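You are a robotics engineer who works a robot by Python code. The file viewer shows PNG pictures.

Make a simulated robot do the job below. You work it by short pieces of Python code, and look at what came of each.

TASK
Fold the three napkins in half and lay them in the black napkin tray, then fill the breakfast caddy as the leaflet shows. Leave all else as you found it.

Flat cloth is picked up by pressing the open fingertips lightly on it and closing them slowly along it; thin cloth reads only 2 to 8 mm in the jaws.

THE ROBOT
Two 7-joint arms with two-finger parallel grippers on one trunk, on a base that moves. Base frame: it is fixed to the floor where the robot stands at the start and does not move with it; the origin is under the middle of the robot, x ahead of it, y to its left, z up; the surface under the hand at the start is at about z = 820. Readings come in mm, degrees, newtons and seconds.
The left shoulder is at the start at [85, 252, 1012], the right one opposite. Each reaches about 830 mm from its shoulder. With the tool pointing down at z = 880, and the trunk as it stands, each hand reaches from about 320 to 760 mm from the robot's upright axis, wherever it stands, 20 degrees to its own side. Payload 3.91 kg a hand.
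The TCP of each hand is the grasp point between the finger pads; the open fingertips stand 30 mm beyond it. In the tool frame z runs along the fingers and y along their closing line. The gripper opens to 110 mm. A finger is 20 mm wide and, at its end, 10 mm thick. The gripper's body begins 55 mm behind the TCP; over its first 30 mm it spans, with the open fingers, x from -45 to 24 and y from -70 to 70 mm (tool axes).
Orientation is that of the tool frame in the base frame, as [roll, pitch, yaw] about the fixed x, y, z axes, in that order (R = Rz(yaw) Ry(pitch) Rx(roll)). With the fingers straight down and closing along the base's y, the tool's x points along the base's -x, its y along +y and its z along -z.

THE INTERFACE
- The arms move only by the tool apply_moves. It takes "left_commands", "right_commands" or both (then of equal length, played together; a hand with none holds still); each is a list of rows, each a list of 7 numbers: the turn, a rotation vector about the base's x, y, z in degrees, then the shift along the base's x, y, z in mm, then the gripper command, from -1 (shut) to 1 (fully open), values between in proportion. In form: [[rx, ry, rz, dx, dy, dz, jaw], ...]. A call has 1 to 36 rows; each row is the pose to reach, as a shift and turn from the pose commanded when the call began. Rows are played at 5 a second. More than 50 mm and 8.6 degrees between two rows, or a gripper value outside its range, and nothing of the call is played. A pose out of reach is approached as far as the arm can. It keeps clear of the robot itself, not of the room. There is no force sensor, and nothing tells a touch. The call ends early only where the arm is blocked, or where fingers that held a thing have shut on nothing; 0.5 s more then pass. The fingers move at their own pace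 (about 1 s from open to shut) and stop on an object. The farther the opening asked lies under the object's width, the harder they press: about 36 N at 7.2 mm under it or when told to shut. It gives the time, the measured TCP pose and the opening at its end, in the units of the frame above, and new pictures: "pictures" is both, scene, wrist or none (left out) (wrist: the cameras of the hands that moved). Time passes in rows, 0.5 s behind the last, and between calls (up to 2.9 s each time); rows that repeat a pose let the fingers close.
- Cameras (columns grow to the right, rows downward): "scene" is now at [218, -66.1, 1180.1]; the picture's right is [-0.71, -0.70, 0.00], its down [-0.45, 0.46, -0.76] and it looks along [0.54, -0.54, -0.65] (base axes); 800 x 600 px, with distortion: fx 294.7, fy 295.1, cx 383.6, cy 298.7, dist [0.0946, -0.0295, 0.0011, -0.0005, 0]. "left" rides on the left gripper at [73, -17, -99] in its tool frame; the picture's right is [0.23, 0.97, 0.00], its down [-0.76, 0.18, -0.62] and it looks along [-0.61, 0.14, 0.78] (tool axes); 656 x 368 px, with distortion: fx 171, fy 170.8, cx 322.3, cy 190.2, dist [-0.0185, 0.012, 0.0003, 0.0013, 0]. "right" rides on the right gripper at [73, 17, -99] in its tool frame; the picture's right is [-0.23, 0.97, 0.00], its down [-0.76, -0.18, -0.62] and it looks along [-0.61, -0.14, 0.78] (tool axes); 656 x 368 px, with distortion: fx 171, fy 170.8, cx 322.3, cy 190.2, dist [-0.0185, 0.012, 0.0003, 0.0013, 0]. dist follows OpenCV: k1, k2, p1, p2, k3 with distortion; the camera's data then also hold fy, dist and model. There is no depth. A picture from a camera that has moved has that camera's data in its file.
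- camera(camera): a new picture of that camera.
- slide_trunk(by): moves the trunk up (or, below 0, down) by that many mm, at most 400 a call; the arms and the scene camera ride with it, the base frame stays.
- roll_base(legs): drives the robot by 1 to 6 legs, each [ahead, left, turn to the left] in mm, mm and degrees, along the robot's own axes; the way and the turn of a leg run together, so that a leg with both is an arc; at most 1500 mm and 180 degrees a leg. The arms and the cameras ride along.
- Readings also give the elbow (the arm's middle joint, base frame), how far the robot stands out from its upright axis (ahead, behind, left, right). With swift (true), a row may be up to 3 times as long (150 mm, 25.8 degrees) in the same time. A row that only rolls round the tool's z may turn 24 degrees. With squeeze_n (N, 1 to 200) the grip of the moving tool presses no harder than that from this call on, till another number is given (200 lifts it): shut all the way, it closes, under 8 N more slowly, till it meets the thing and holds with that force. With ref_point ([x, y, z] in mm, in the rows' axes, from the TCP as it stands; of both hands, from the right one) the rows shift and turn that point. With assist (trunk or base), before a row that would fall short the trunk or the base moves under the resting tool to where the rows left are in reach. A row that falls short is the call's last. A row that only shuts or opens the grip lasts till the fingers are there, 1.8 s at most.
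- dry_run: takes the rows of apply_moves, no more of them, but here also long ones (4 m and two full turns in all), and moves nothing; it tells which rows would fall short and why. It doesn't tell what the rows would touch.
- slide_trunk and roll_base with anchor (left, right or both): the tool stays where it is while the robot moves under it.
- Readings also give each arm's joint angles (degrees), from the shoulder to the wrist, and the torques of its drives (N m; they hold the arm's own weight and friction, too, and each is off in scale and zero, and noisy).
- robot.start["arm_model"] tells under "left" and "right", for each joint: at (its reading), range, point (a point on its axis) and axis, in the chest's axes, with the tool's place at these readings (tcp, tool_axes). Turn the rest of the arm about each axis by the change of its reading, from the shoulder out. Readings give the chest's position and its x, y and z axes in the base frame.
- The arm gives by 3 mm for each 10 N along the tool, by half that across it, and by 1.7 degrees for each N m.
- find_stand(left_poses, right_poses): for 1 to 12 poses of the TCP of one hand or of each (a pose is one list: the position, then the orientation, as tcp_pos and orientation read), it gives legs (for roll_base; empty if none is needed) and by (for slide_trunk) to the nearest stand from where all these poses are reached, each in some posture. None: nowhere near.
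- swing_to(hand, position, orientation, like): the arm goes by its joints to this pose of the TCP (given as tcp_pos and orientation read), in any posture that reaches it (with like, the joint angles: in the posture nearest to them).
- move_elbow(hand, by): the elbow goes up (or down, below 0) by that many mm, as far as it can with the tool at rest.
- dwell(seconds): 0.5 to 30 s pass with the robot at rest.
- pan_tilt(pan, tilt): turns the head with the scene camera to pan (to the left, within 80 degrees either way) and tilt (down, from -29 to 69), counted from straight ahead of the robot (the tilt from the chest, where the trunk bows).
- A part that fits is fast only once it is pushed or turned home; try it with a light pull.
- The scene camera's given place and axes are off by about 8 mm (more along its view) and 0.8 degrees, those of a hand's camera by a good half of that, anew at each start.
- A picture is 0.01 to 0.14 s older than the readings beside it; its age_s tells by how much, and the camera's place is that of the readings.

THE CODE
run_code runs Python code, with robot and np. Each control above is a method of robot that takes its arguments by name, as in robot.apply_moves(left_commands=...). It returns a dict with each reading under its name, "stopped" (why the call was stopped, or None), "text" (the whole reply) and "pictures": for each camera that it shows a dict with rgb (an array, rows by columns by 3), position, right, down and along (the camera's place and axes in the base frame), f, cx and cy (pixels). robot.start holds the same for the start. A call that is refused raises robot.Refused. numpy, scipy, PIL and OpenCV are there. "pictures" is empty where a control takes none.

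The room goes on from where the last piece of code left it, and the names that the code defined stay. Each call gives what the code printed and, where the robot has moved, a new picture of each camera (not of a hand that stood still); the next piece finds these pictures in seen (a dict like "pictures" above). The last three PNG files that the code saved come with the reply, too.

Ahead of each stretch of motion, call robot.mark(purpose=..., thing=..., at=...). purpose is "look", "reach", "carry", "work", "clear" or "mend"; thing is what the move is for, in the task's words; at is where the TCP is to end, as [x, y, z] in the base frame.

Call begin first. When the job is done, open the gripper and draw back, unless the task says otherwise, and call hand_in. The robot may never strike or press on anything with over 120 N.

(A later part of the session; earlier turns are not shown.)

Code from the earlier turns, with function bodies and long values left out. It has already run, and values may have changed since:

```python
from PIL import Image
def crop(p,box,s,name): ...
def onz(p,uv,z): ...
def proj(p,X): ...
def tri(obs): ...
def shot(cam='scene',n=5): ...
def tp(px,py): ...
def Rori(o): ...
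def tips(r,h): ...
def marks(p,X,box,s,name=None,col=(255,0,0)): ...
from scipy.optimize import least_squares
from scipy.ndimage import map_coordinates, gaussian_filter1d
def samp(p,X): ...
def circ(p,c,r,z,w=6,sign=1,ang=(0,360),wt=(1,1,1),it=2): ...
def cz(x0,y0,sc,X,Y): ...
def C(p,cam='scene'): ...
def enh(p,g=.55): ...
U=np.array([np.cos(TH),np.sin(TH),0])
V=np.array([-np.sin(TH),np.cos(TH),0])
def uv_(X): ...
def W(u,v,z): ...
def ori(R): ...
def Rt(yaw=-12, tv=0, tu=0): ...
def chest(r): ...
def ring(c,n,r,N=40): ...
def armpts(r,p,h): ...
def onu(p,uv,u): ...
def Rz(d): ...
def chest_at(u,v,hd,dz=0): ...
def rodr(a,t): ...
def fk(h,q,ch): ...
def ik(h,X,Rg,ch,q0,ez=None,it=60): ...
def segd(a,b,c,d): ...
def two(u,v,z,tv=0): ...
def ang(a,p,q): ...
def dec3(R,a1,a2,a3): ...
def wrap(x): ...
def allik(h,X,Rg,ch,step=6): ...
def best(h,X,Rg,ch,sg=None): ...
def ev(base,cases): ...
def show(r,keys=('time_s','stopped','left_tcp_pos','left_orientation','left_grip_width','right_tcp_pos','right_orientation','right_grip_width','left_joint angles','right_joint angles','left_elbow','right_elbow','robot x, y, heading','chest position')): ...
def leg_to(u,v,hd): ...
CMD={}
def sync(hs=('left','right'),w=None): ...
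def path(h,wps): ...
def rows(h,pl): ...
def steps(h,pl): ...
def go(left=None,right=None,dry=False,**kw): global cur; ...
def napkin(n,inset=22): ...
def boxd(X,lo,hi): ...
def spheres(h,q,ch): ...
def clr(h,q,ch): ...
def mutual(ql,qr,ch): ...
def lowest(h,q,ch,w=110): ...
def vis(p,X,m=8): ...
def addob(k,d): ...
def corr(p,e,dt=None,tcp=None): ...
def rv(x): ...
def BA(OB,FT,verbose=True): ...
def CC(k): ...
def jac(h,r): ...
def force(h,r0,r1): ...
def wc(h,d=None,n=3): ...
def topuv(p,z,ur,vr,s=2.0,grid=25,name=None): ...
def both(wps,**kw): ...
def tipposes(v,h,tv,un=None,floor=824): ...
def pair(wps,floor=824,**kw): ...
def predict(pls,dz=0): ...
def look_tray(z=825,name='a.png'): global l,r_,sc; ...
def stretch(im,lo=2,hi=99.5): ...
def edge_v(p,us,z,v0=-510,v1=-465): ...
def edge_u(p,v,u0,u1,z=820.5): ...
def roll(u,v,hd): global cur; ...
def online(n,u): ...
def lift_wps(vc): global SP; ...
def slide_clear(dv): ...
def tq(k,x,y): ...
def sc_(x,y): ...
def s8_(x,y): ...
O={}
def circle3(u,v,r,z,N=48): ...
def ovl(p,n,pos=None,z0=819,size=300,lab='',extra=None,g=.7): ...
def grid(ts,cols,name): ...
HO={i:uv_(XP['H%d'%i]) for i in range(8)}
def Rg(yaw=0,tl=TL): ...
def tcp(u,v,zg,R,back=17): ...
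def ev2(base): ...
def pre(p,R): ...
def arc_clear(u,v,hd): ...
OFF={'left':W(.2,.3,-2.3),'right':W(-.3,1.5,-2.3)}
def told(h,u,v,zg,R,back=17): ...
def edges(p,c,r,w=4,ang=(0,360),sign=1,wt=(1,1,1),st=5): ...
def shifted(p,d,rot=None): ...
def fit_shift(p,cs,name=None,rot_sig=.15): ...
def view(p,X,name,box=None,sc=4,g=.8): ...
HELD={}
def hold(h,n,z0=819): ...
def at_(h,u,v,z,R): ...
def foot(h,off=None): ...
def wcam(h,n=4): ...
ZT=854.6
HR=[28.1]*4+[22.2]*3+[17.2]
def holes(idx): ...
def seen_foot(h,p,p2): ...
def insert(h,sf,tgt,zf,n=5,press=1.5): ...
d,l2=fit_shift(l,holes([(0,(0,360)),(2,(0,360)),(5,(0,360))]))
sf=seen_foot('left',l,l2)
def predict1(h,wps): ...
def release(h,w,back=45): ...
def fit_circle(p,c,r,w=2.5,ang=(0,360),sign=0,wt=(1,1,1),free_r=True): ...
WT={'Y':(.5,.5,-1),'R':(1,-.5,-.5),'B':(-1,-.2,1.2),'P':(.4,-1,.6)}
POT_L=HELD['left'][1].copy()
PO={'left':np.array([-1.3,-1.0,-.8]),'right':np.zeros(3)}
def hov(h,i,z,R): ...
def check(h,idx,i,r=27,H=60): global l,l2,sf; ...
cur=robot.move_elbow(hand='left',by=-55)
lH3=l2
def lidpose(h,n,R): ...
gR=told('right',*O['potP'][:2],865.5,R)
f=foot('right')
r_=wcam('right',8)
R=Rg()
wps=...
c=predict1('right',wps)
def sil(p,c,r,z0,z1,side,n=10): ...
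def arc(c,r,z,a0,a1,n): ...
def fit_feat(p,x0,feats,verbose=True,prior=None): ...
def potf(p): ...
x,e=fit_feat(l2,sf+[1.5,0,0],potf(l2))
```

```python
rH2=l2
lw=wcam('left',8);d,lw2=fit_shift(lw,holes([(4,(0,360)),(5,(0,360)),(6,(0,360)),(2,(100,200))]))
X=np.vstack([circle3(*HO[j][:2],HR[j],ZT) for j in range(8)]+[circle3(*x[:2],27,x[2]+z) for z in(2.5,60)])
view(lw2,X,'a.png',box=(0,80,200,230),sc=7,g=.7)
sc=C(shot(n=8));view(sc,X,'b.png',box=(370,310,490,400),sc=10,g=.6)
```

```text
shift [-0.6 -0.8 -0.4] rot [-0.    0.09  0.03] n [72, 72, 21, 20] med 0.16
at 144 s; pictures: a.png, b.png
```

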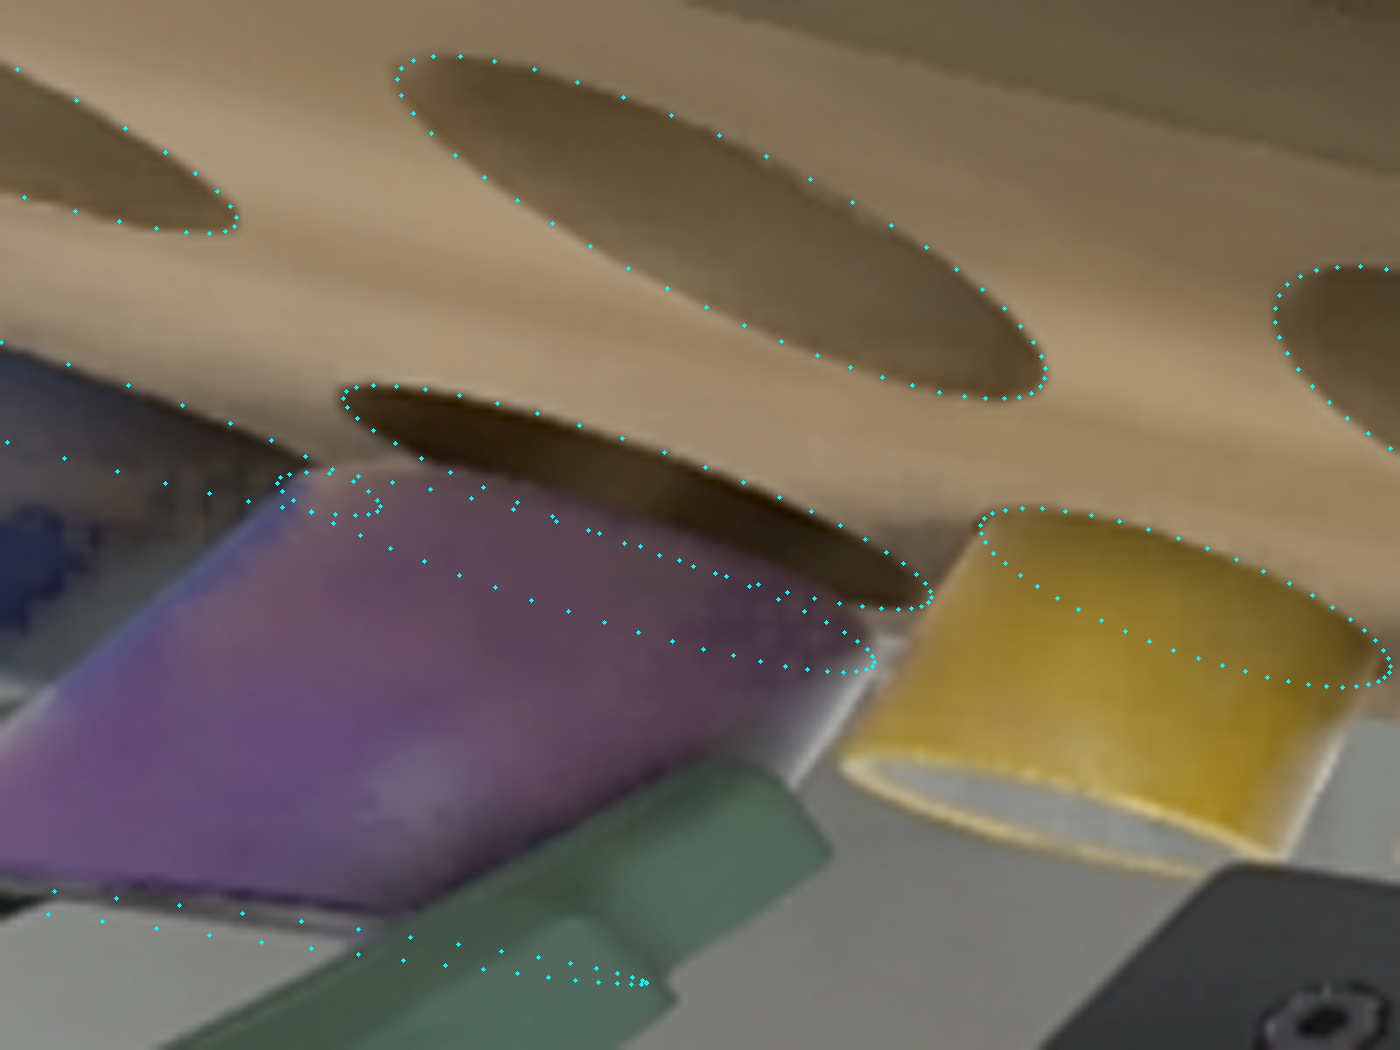

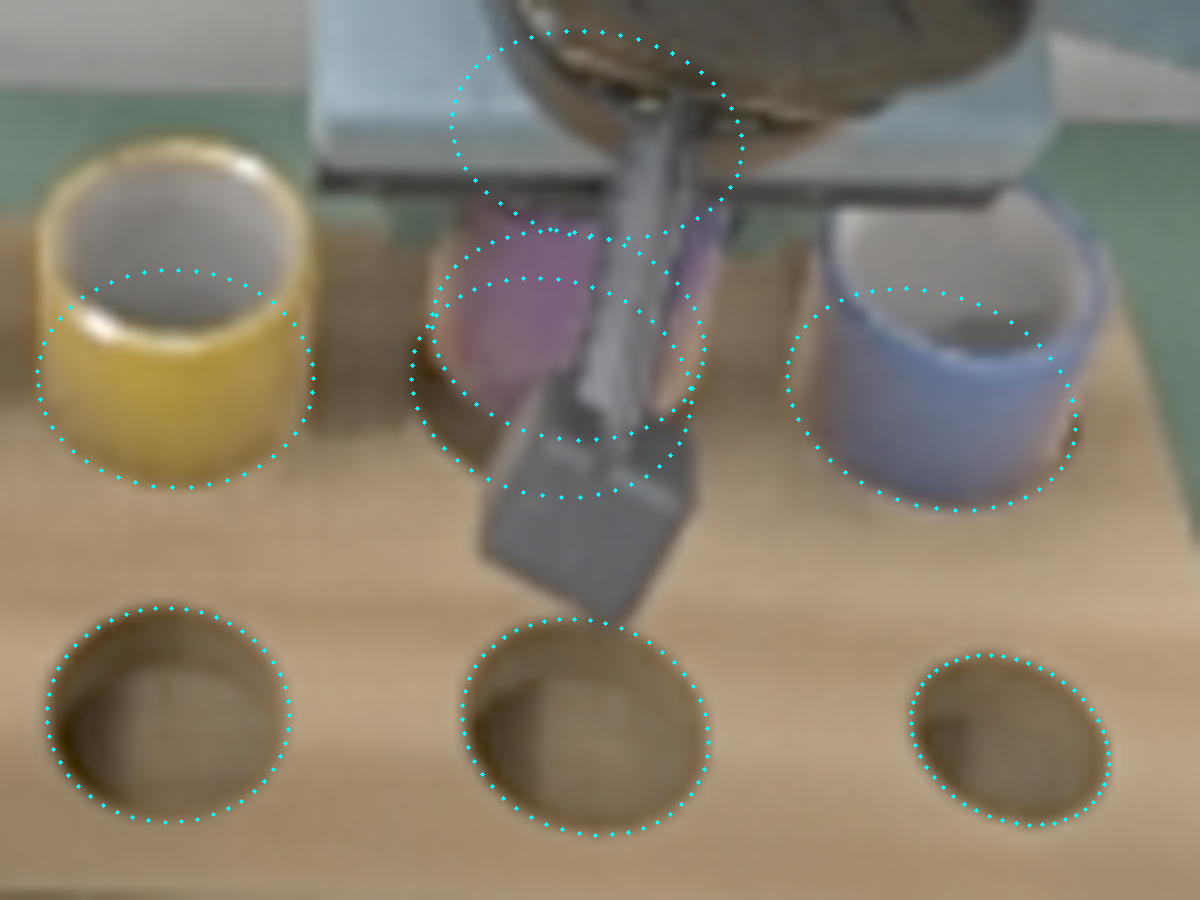

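```python
def fit_multi(x0,views,prior=None):
    x=np.array(x0,float)
    for w in(4,2.5,2):
        obs=[]
        for p,feats in views:
            im=p['rgb'].astype(float);ob=[]
            for X,D,wt in feats(x):
                q=proj(p,X);tg=np.gradient(q,axis=0);nn=np.c_[tg[:,1],-tg[:,0]];nn/=np.linalg.norm(nn,axis=1)[:,None];ts=np.arange(-w,w+.01,.1);o=[]
                for a,b in zip(q,nn):
                    pts=a+ts[:,None]*b;v=np.stack([map_coordinates(im[...,c],[pts[:,1],pts[:,0]],order=1,mode='nearest') for c in range(3)],-1)
                    g=np.linalg.norm(gaussian_filter1d(v,5,axis=0,order=1,mode='nearest'),axis=1)*np.exp(-(ts/w)**2);o.append(pts[g.argmax()])
                ob.append((np.array(o),nn))
            obs.append(ob)
        def parts(x): return [((proj(p,X)-o)*nn).sum(1)*wt for (p,feats),ob in zip(views,obs) for (X,D,wt),(o,nn) in zip(feats(x),ob)]
        s_=least_squares(lambda x:np.concatenate(parts(x)+([] if prior is None else [prior(x)])),x,loss='cauchy',f_scale=.4);x=s_.x
    print(x.round(1),[round(float(np.median(a)),1) for a in parts(x)]);return x
fr=lambda x:[(*arc(x,27,x[2]+2.5,125,235,20),1),(*sil(rH2,x,27,x[2]+8,x[2]+30,1),1),(*sil(rH2,x,27,x[2]+8,x[2]+30,-1),1)]
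fl=lambda x:[(*arc(x,26,x[2]+1,80,170,20),1),(*sil(lw2,x,27,x[2]+5,x[2]+20,1),1),(*sil(lw2,x,27,x[2]+12,x[2]+36,-1),1)]
x=fit_multi([768,-182.3,863],[(rH2,fr),(lw2,fl)])
a=marks(enh(lw2),np.vstack([X for X,_,_ in fl(x)]),(0,120,140,220),7,col=(0,255,255));b=marks(enh(rH2),np.vstack([X for X,_,_ in fr(x)]),(270,85,370,185),7,col=(0,255,255))
Image.fromarray(np.hstack([a,b])).save('a.png')
```

```text
[ 768.6 -182.4  863.5] [-0.2, -0.2, 0.2, 0.5, -0.2, 0.2]
at 144 s; pictures: a.png
```

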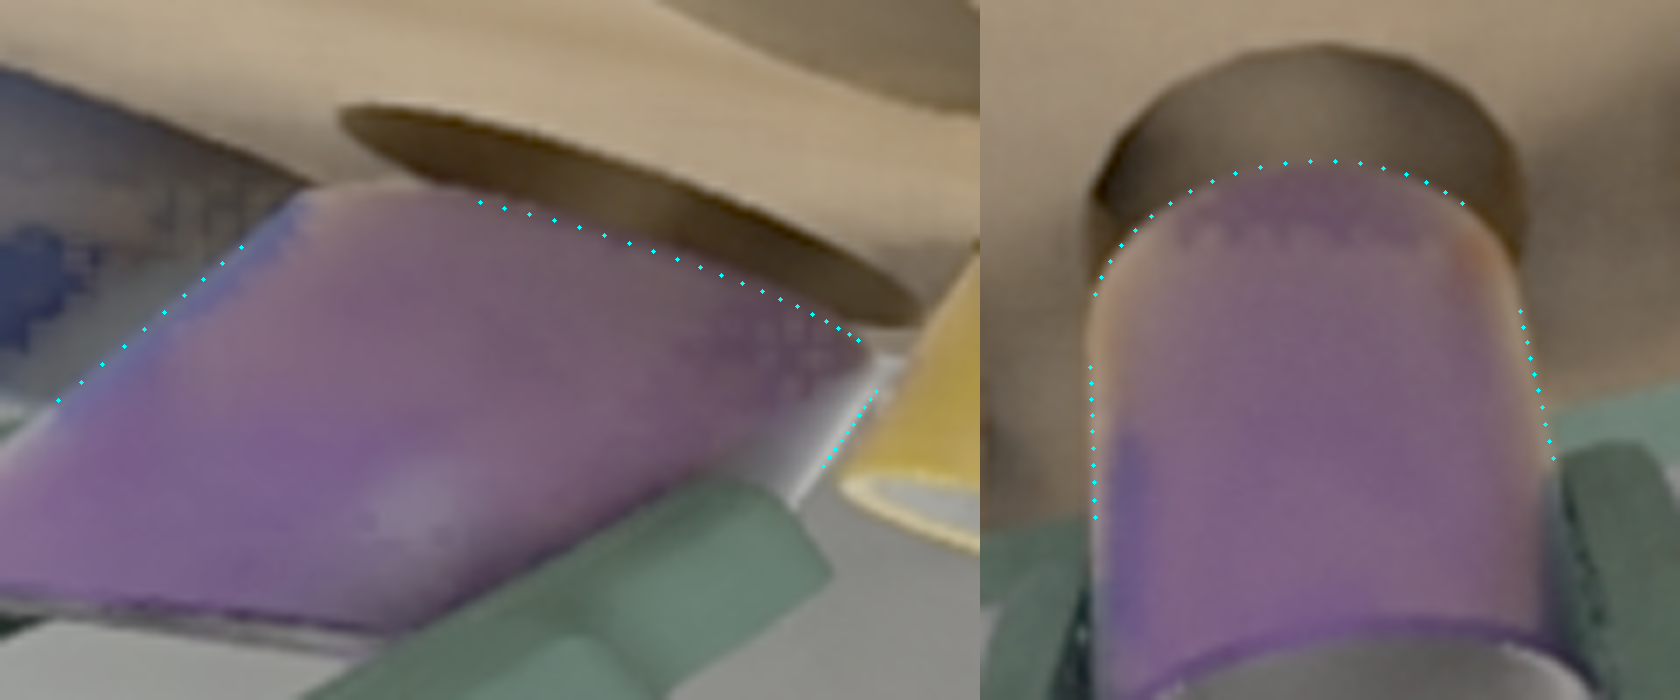

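```python
sfP=np.array([768.4,-182.4,863.2]);fP=foot('right');print('seen minus told',(sfP-fP).round(1))
z=insert('right',sfP,HO[2],834.5,n=5)
r_=wcam('right');d,r2=fit_shift(r_,holes([(6,(0,360)),(7,(0,360)),(2,(140,220)),(1,(140,220)),(3,(140,220))]))
view(r2,np.vstack([circle3(*HO[j][:2],HR[j],ZT) for j in range(8)]+[circle3(*HO[j][:2],27,894.5) for j in range(4)]),'a.png')
```

```text
seen minus told [ 3.4 -1.9  0.7]
right uvz [ 756.2 -179.1  902.3] err [-0.1 -0.2  2.5] rot err [0. 0. 0.] w 52.9 q [117.9, 14.0, -105.9, 89.7, 63.8, -66.4, 78.3] elb [ 531. -444. 1151.] tq [14.78, 0.84, 6.01, -1.41, 0.03, 0.24, -0.16]
foot z 835.5 force [-1.7 -1.6  4.9]
shift [ 1.  -2.6  1.6] rot [-0.   -0.04  0.22] n [48, 72, 16, 16, 16] med 0.21
at 146 s; pictures: scene, right, a.png
```

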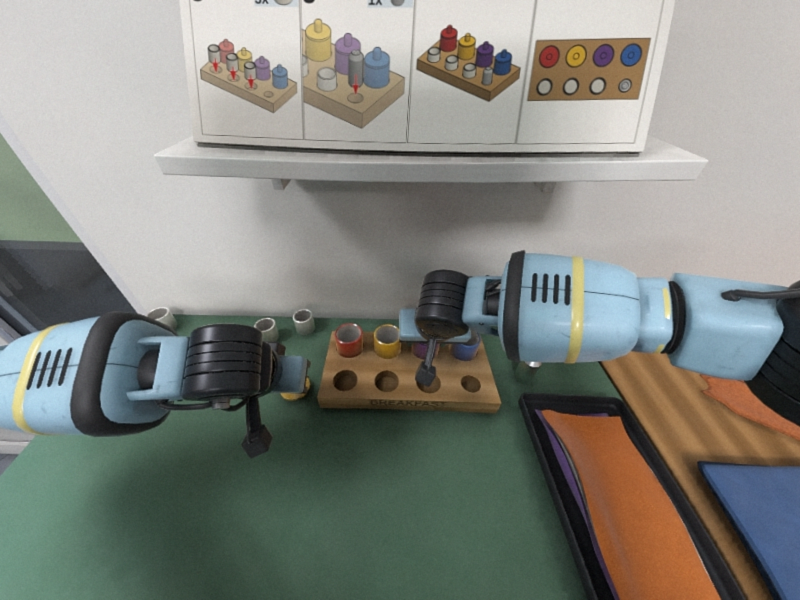

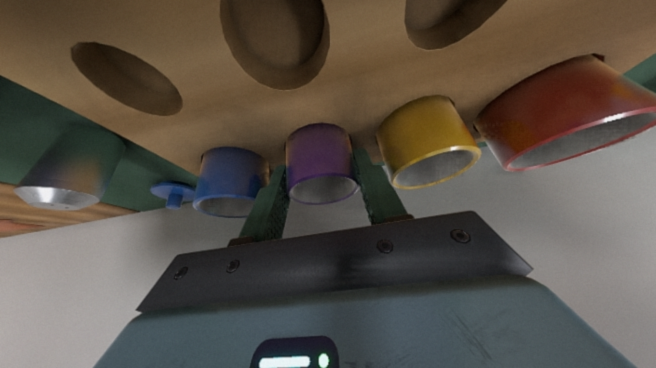

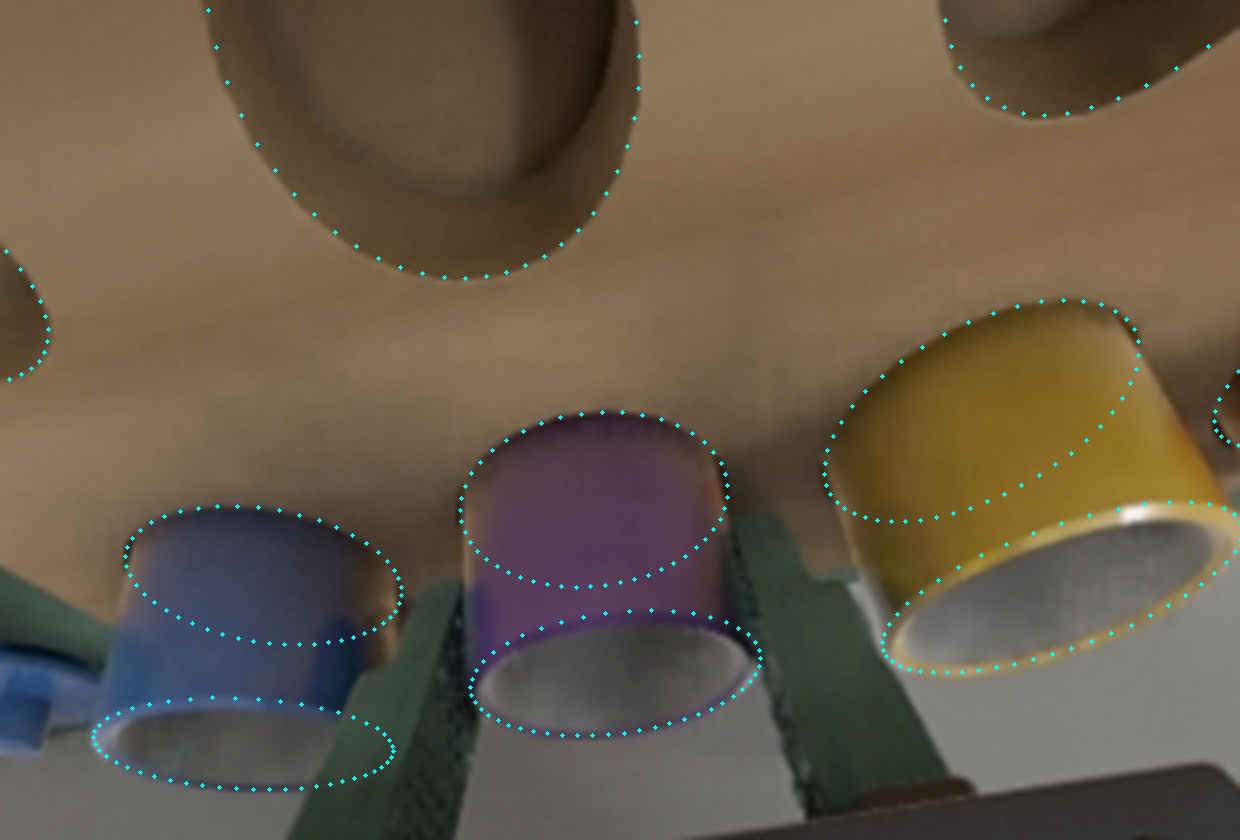

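```python
OFF['right']=W(-1.5,0,-4.5);PO['right']=np.array([1.5,-1.0,0])
print('lidY',fit_circle(lw,[*O['lidY'][:2],831.5],26.8,w=3,ang=(-130,130),sign=0),fit_circle(lw,[*O['lidY'][:2],850.5],8,w=2.5,ang=(-100,100),sign=0))
R=Rg();gR=lidpose('right','lidB',R);gL=told('left',686.8,68.3,843.3,R,back=25)
robot.mark(purpose='clear',thing='purple pot',at=(CMD['right'][0]-R[:,2]*45).round().tolist())
go(right=[(np.array(cur['right_tcp_pos']),None,60,1)])
Rw=release('right',60,48)[1:]+[(W(752,-320,938),R,45,5),(gR-R[:,2]*48,R,32,4)]
Lw=[(None,None,32,7),(gL,R,32,5)]
if predict1('right',Rw)>12:
    robot.mark(purpose='reach',thing='yellow lid',at=gL.round().tolist())
    go(Lw,Rw);go(left=[(None,None,0,1)],squeeze_n=15)
    l=wcam('left',6);hold('left','lidY')
    view(l,np.vstack([circle3(*O['lidY'][:2],r,z) for r,z in((26.8,831.5),(26.8,828),(8,850.5))]),'a.png',box=(250,100,400,215),sc=7)
```

```text
lidY (array([687.4,  68.9, 831.5]), np.float64(27.0), 48, np.float64(0.18)) (array([688.7,  69.4, 850.5]), np.float64(7.3), 40, np.float64(0.12))
right uvz [ 756.2 -178.9  902.2] err [ 0.1  0.2 -0.1] rot err [0.  0.1 0.1] w 59.9 q [117.9, 14.0, -105.9, 89.7, 63.8, -66.5, 78.3] elb [ 531. -444. 1150.] tq [16.72, 1.73, 6.66, -1.09, -0.38, 0.27, -0.15]
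[46, 39, 35, 36, 39, 40, 43, 53, 63, 70, 78, 71] mutual 107 (np.float64(37.2), np.float64(0.0))
left uvz [675.2  67.6 867.9] err [ 0.3 -0.4  0.2] rot err [0.  0.  0.1] w 31.4 q [90.6, 51.8, -82.4, 125.6, -137.4, 84.1, -98.8] elb [ 501.  364. 1052.] tq [11.1, 1.95, 7.79, 2.86, -0.46, -0.1, 0.08]
right uvz [ 793.6 -398.8  911.9] err [ 0.4 -0.2 -0.1] rot err [-0.   0.2 -0.1] w 31.9 q [119.9, 39.2, -107.4, 88.2, 71.6, -56.0, 51.0] elb [ 462. -573. 1156.] tq [16.69, 0.83, 6.62, -1.26, -0.31, 0.37, -0.12]
left uvz [675.   67.8 867.9] err [ 0.2 -0.2  0.2] rot err [0.  0.  0.1] w 14.8 q [90.6, 51.9, -82.4, 125.6, -137.5, 84.1, -98.8] elb [ 501.  364. 1052.] tq [11.89, 2.41, 8.05, 2.42, -0.34, -0.13, 0.08]
at 151 s; pictures: scene, right, left, a.png
```

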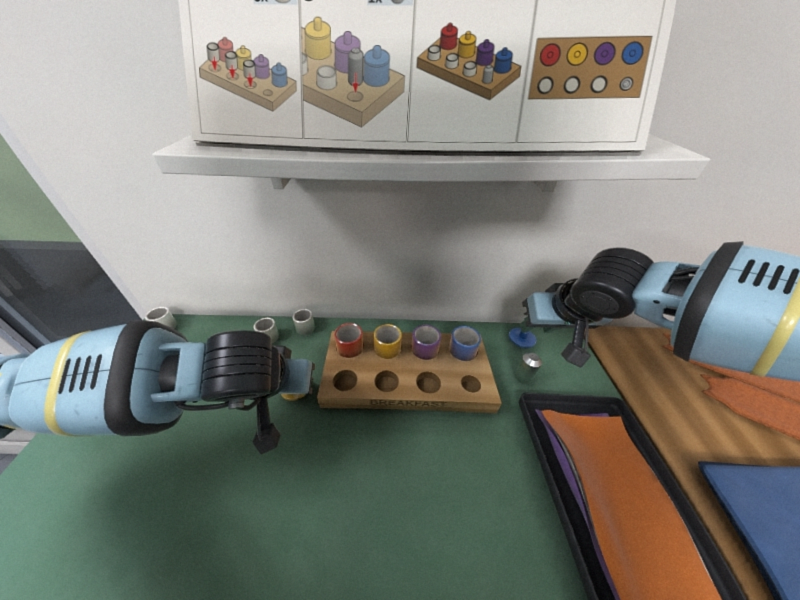

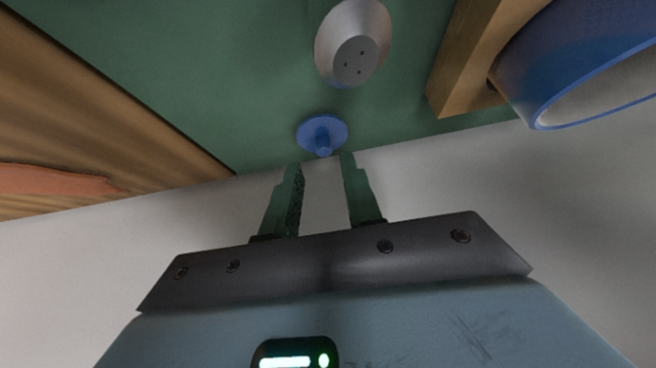

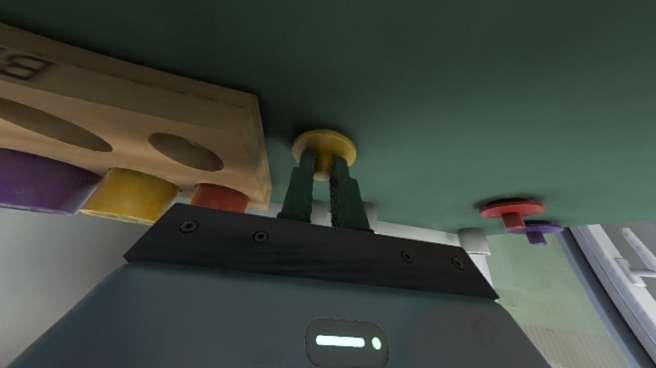

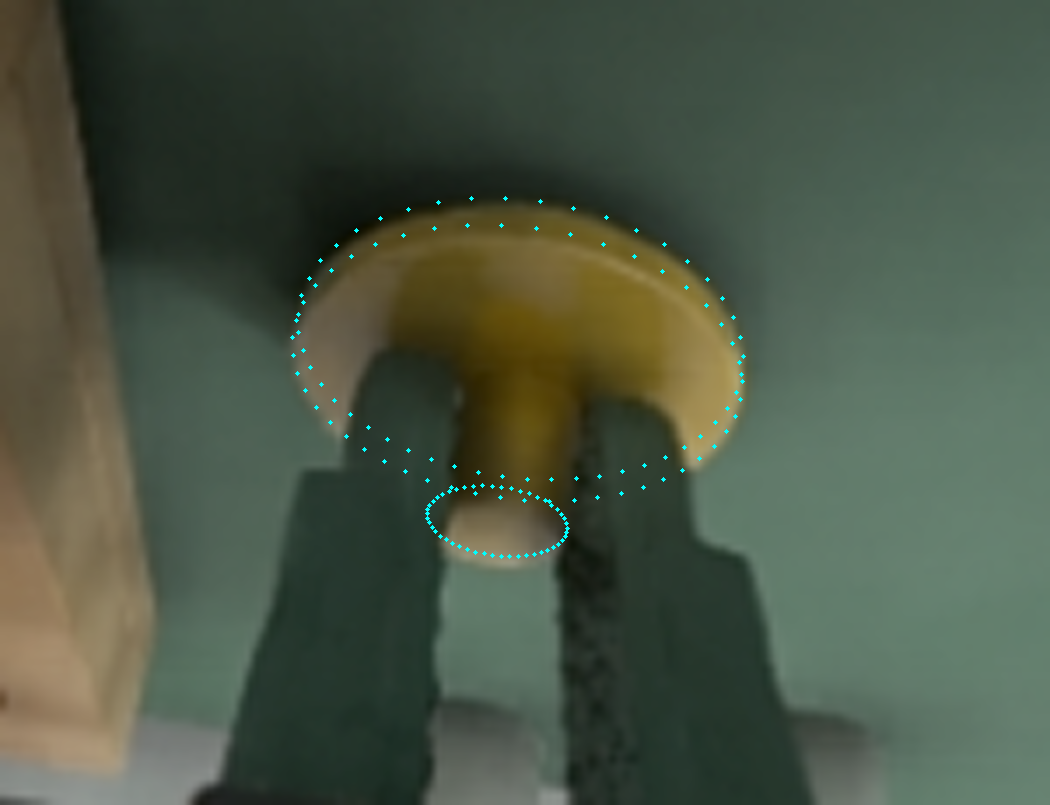

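```python
def lid_feats(x): return [(*arc(x,27,x[2]+9,110,250,24),1),(*arc(x,27,x[2]+13,60,110,8),1),(*arc(x,27,x[2]+13,250,300,8),1),(*arc(x,7.5,x[2]+31.8,-50,50,8),.7)]
def grab_lid(h,n):
    p=wcam(h,6);x=fit_multi([*O[n][:2],819.3],[(p,lid_feats)],prior=lambda x:np.array([(x[2]-819.3)*1.0]))
    O[n][:2]=x[:2];hold(h,n,x[2]);print(HELD[h]);return p,x
p,x=grab_lid('left','lidY')
sc=C(shot(n=8));PT={}
for i,k in enumerate('RYPB'):
    c,r,n,e=fit_circle(sc,[*HO[i][:2],894.6],23.3,w=3,sign=1,wt=WT[k]);PT[i]=c;print(k,(c-HO[i])[:2].round(1),r,n,e)
R=Rg()
def hovl(h,i,z,R): return at_(h,HO[i][0]-PO[h][0],HO[i][1]-PO[h][1],z-PO[h][2],R)
wps=[(at_('left',687,68,850,R),R,0,2),(at_('left',700,30,898,R),R,0,3),(at_('left',750,-70,908,R),R,0,4),(hovl('left',1,899,R),R,0,3)]
def checklid(h,i,idx,k):
    global l,l2,sf,pc
    l=wcam(h,6);d,l2=fit_shift(l,holes(idx));sf=seen_foot(h,l,l2)
    def pf(x): return [(*sil(l2,x,27,862,890,1),1),(*sil(l2,x,27,862,890,-1),1),(*arc(x,23.25,894.6,150,210,12),1)]
    pc=fit_multi(HO[i][:2],[(l2,pf)]);print('seen foot',sf.round(1),'pot',pc.round(1),'hole',HO[i].round(1))
    view(l2,np.vstack([circle3(*HO[j][:2],HR[j],ZT) for j in range(8)]+[circle3(*pc,r,894.6) for r in(27,23.25)]+[circle3(*sf[:2],27,sf[2]+9)]),'a.png',box=(220,40,430,215),sc=6)
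if predict1('left',wps)>15:
    robot.mark(purpose='carry',thing='yellow lid',at=hovl('left',1,886,R).round().tolist())
    go(left=wps);checklid('left',1,[(4,(0,360)),(5,(0,360)),(6,(0,360)),(1,(140,220)),(0,(140,220)),(2,(140,220))],'Y')
```

```text
[688.   68.3 818.9] [-0.0, -0.1, -0.2, 0.5]
('lidY', array([10.68489231,  0.19118711, 47.24493974]))
R [-0.9  0.7] 22.2 68 0.18
Y [-1.4  0.3] 22.3 70 0.11
P [-1.5  0.7] 21.9 32 0.13
B [-0.7  0.9] 22.2 72 0.14
[143, 129, 112, 94, 81, 72, 62, 55, 51, 50, 51, 54] mutual 140 (np.float64(32.3), np.float64(0.0))
left uvz [ 752.8 -103.7  949. ] err [-0.  -0.4  0.2] rot err [0.  0.  0.1] w 14.8 q [103.4, 19.8, -79.2, 96.9, -128.8, 93.1, -100.8] elb [ 591.  194. 1081.] tq [16.31, -0.35, 8.69, 1.68, -0.58, -0.19, 0.05]
shift [-4.8 -0.7 -1.9] rot [-0.39 -1.12 -0.01] n [51, 35, 5, 16, 16, 16] med 0.16
[ 763.6 -103.9] [-0.2, 0.3, -0.1]
seen foot [ 763.  -104.2  900.5] pot [ 763.6 -103.9] hole [ 764.5 -103.8  854.6]
at 153 s; pictures: scene, left, a.png
```

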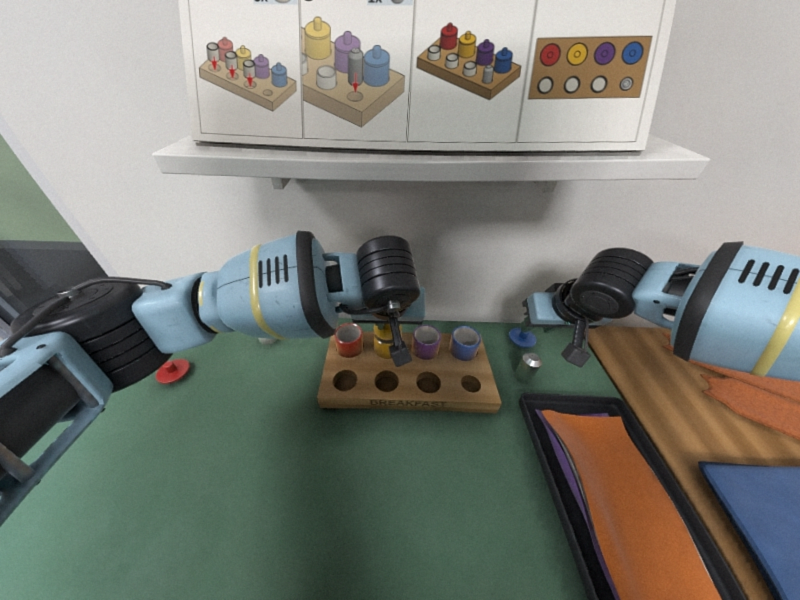

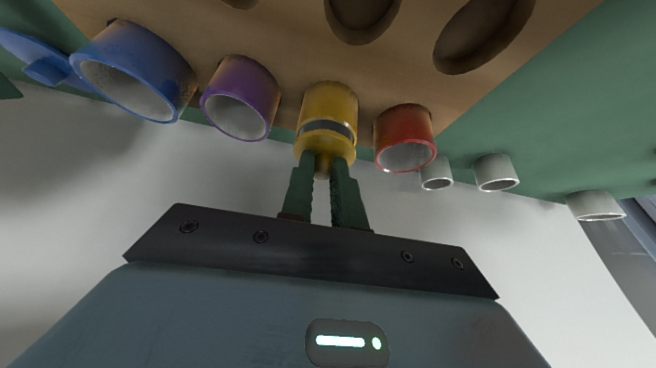

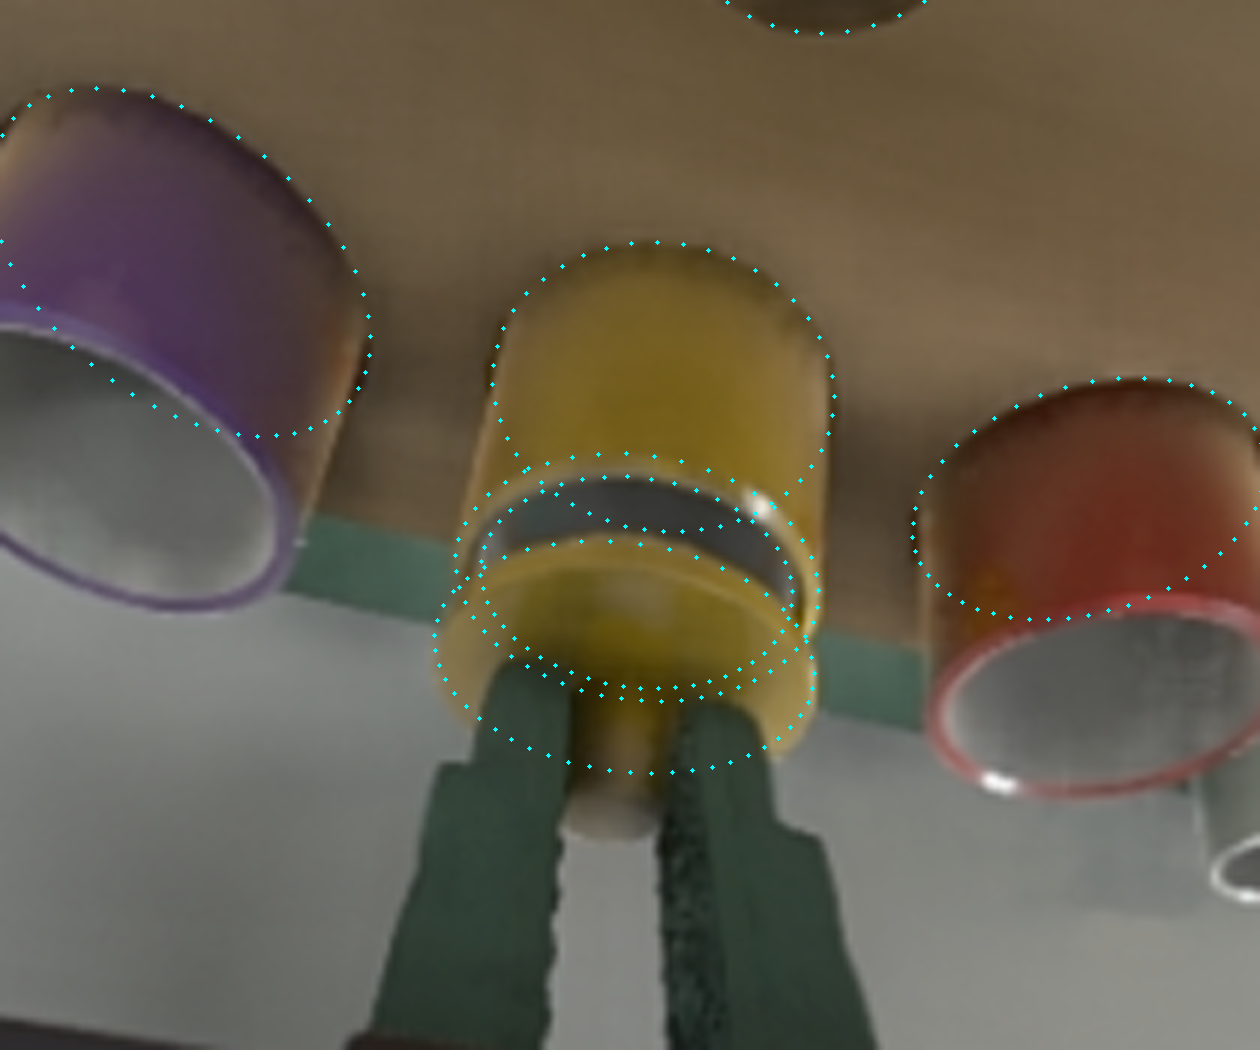

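```python
sf[2]=899.8
z=insert('left',sf,[763.3,-103.9],885.6,n=3,press=1.5)
l=wcam('left',6);crop(enh(l,.8),(240,70,420,215),7,'a.png')
```

```text
left uvz [ 753.3 -103.4  936.3] err [ 0.1 -0.   3. ] rot err [-0.1 -0.2  0.2] w 14.8 q [102.3, 19.8, -80.1, 96.6, -130.1, 91.7, -100.4] elb [ 589.  195. 1075.] tq [14.23, -0.76, 7.25, 1.7, 0.16, -0.17, 0.12]
foot z 887.1 force [1.2 0.5 3.7]
at 155 s; pictures: scene, left, a.png
```

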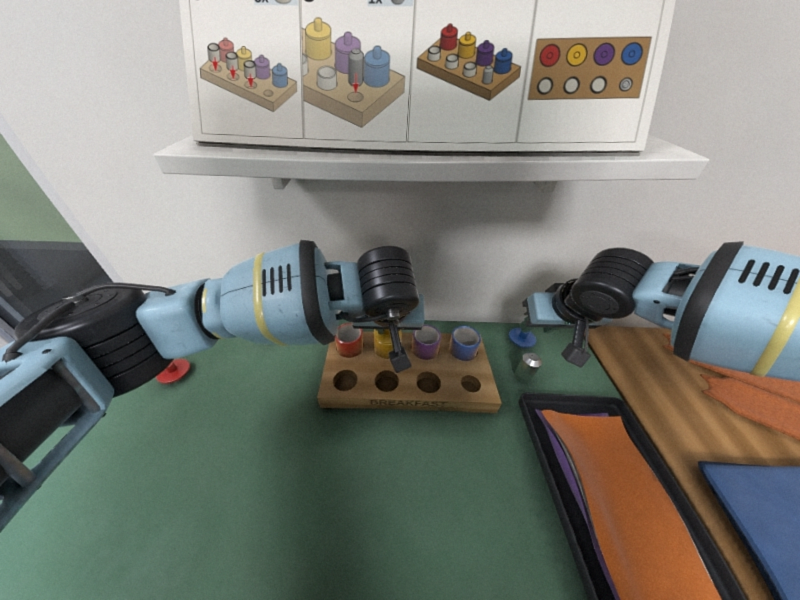

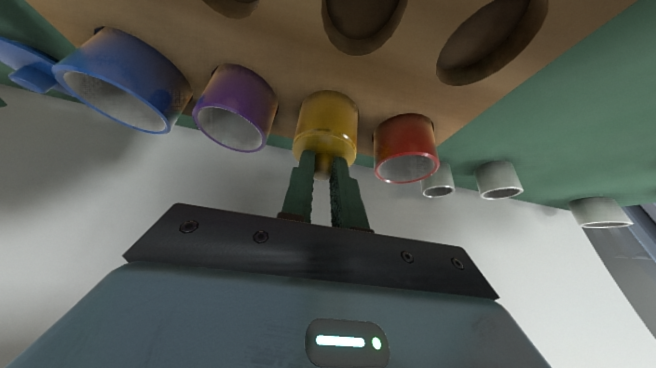

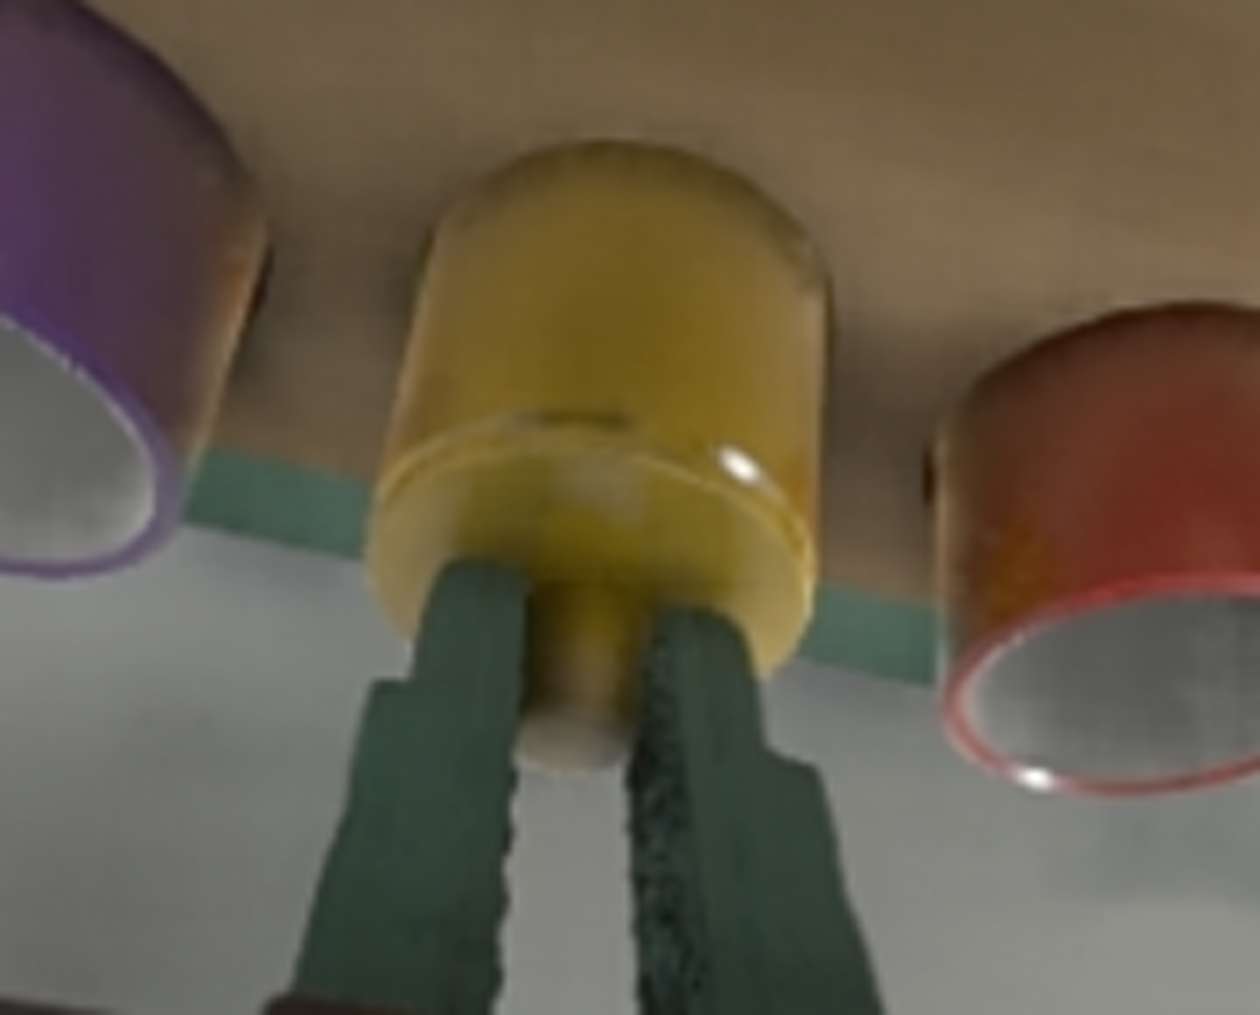

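```python
r_=wcam('right',8)
xb=fit_multi([*O['lidB'][:2],819],[(r_,lambda x:lid_feats(x)+[(*arc(x,27,x[2]+13,25,60,6),1),(*arc(x,27,x[2]+13,300,335,6),1)])],prior=lambda x:np.array([(x[2]-819)*.5]))
view(r_,np.vstack([circle3(*xb[:2],r,xb[2]+z) for r,z in((27,9),(27,13),(7.5,31.8))]),'a.png',box=(270,95,380,175),sc=8)
R=Rg();gR=told('right',xb[0]+.5,xb[1],xb[2]+24.5,R,back=25);gL=told('left',O['lidR'][0]+.8,O['lidR'][1],843.3,R,back=25)
robot.mark(purpose='clear',thing='yellow lid',at=(CMD['left'][0]-R[:,2]*28).round().tolist())
go(left=[(np.array(cur['left_tcp_pos']),None,30,1)])
Lw=[(CMD['left'][0]-R[:,2]*28,R,32,2),(W(712,60,950),R,32,5),(W(695,250,915),R,32,5),(gL-R[:,2]*32,R,32,3)]
Rw=[(None,None,32,9),(gR,R,32,6)]
if predict1('left',Lw)>15 and abs(xb[2]-819)<3 and np.linalg.norm(xb[:2]-O['lidB'][:2])<4:
    robot.mark(purpose='reach',thing='blue lid',at=gR.round().tolist())
    go(Lw,Rw);go(right=[(None,None,0,1)],squeeze_n=15)
    O['lidB'][:2]=xb[:2];p,x=grab_lid('right','lidB')
    view(p,np.vstack([circle3(*x[:2],r,x[2]+z) for r,z in((27,9),(27,13),(7.5,31.8))]),'b.png',box=(250,100,400,215),sc=7)
```

```text
[ 827.6 -396.9  818.4] [-0.0, 0.1, 0.0, 0.1, -0.1, -0.1]
left uvz [ 753.4 -103.4  935.9] err [ 0.1  0.  -0.4] rot err [-0.  -0.2  0.2] w 29.7 q [102.3, 19.8, -80.1, 96.7, -130.0, 91.8, -100.4] elb [ 589.  195. 1075.] tq [16.47, -0.08, 8.8, 1.9, -0.43, -0.13, 0.02]
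[51, 45, 47, 52, 56, 61, 66, 72, 83, 105, 132, 157, 170, 171, 171] mutual 142 (np.float64(43.8), np.float64(0.0))
left uvz [693.2 308.8 896.8] err [0.2 0.5 0.9] rot err [-0.1 -0.1  0.2] w 32.8 q [87.3, 86.9, -75.4, 117.6, -118.0, 57.2, -134.2] elb [ 348.  470. 1130.] tq [7.25, 5.63, 8.82, 1.07, -0.36, -0.19, 0.06]
right uvz [ 818.1 -396.8  870. ] err [0.2 0.1 0.5] rot err [-0.1  0.2 -0.2] w 31.9 q [114.5, 34.5, -106.9, 78.9, 70.8, -51.8, 48.2] elb [ 479. -551. 1130.] tq [17.28, 1.76, 6.31, -1.04, -0.26, 0.43, -0.12]
right uvz [ 818.  -396.6  870.1] err [0.2 0.3 0.6] rot err [-0.1  0.1 -0. ] w 14.8 q [114.5, 34.6, -106.9, 79.0, 70.8, -51.8, 48.2] elb [ 479. -552. 1130.] tq [17.24, 1.5, 6.45, -1.36, -0.18, 0.43, -0.16]
[ 827.  -396.7  819.1] [-0.0, 0.0, -0.1, 0.1]
('lidB', array([12.53839157, -0.07670417, 45.9588223 ]))
at 160 s; pictures: scene, right, left, a.png, b.png
```

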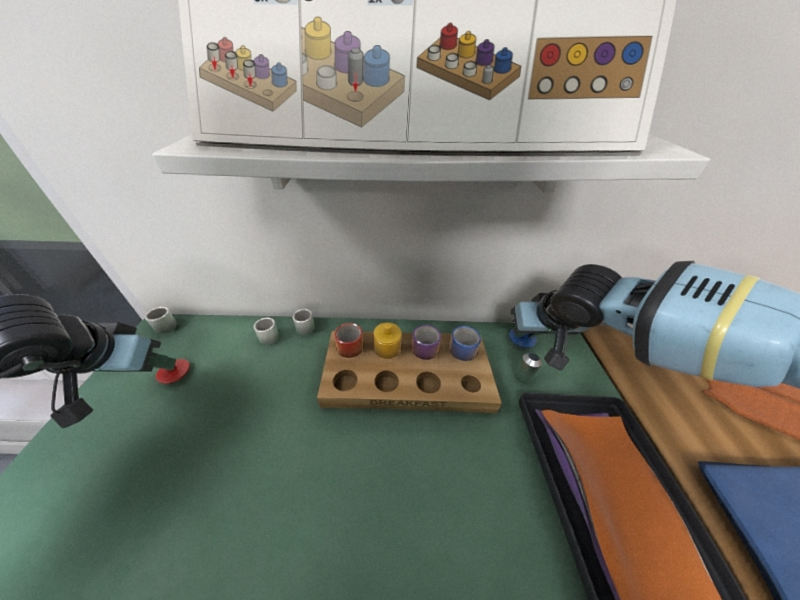

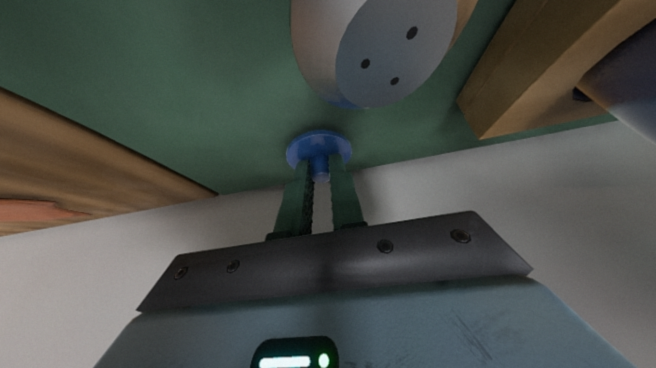

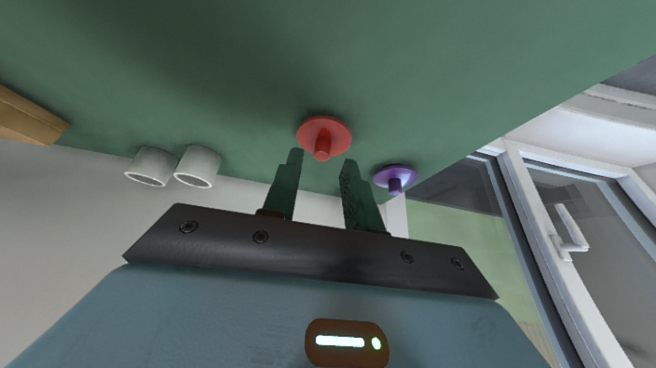

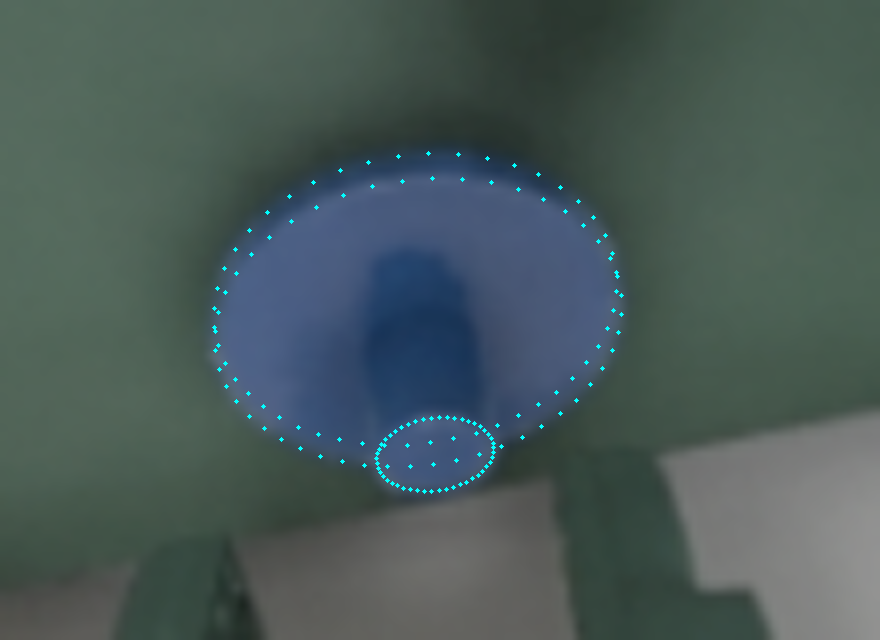

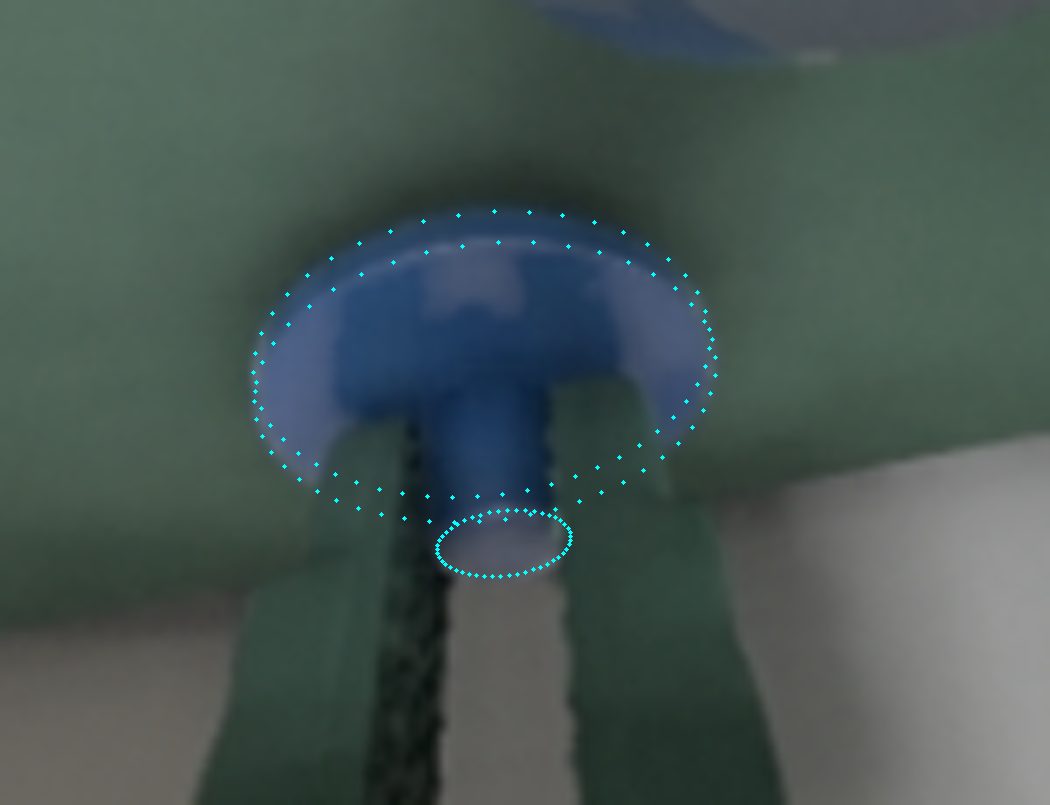

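```python
full_lid=lambda x:lid_feats(x)+[(*arc(x,27,x[2]+13,25,60,6),1),(*arc(x,27,x[2]+13,300,335,6),1)]
l=wcam('left',6);xr=fit_multi([*O['lidR'][:2],819],[(l,full_lid)],prior=lambda x:np.array([(x[2]-819)*.5]));O['lidR'][:2]=xr[:2]
R=Rg();gL=told('left',xr[0],xr[1],xr[2]+24.3,R,back=25)
Rw=[(at_('right',825,-396,855,R),R,0,2),(at_('right',805,-375,900,R),R,0,3),(at_('right',772,-285,908,R),R,0,3),(hovl('right',3,899,R),R,0,3)]
Lw=[(None,None,32,6),(gL,R,32,5)]
if predict1('right',Rw)>12:
    robot.mark(purpose='carry',thing='blue lid',at=hovl('right',3,887,R).round().tolist())
    go(Lw,Rw);print(clr('right',cur['right_joint angles'],chest(cur)))
    checklid('right',3,[(7,(0,360)),(6,(0,360)),(3,(140,220)),(2,(140,220)),(1,(140,220))],'B')
```

```text
[719.8 308.6 818.3] [-0.0, -0.1, -0.0, 0.2, -0.1, -0.1]
[47, 48, 52, 60, 54, 47, 36, 30, 29, 31, 34] mutual 408 (np.float64(39.8), np.float64(0.0))
left uvz [707.5 308.4 867.2] err [-0.3  0.1  0.2] rot err [-0.1 -0.1  0.2] w 32.8 q [85.3, 83.5, -76.8, 113.3, -120.7, 54.3, -133.7] elb [ 365.  464. 1117.] tq [8.17, 5.77, 8.62, 1.18, -0.27, -0.39, 0.02]
right uvz [ 754.1 -254.4  950.1] err [-0.5  0.4  0.1] rot err [ 0.2  0.1 -0.1] w 14.8 q [124.4, 26.1, -105.6, 97.6, 68.9, -66.4, 72.1] elb [ 504. -509. 1183.] tq [16.3, 1.38, 6.85, -1.66, -0.38, 0.34, -0.15]
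{'shelf': 26, 'brL': 259, 'brR': 105, 'wall': 110}
shift [-0.8 -0.5 -0. ] rot [-0.26 -0.04 -0.02] n [36, 5, 16, 16, 16] med 0.16
[ 764.6 -255.3] [0.0, 0.1, -0.0]
seen foot [ 762.4 -255.3  899.4] pot [ 764.6 -255.3] hole [ 765.1 -255.8  854.6]
at 163 s; pictures: scene, right, left, a.png
```

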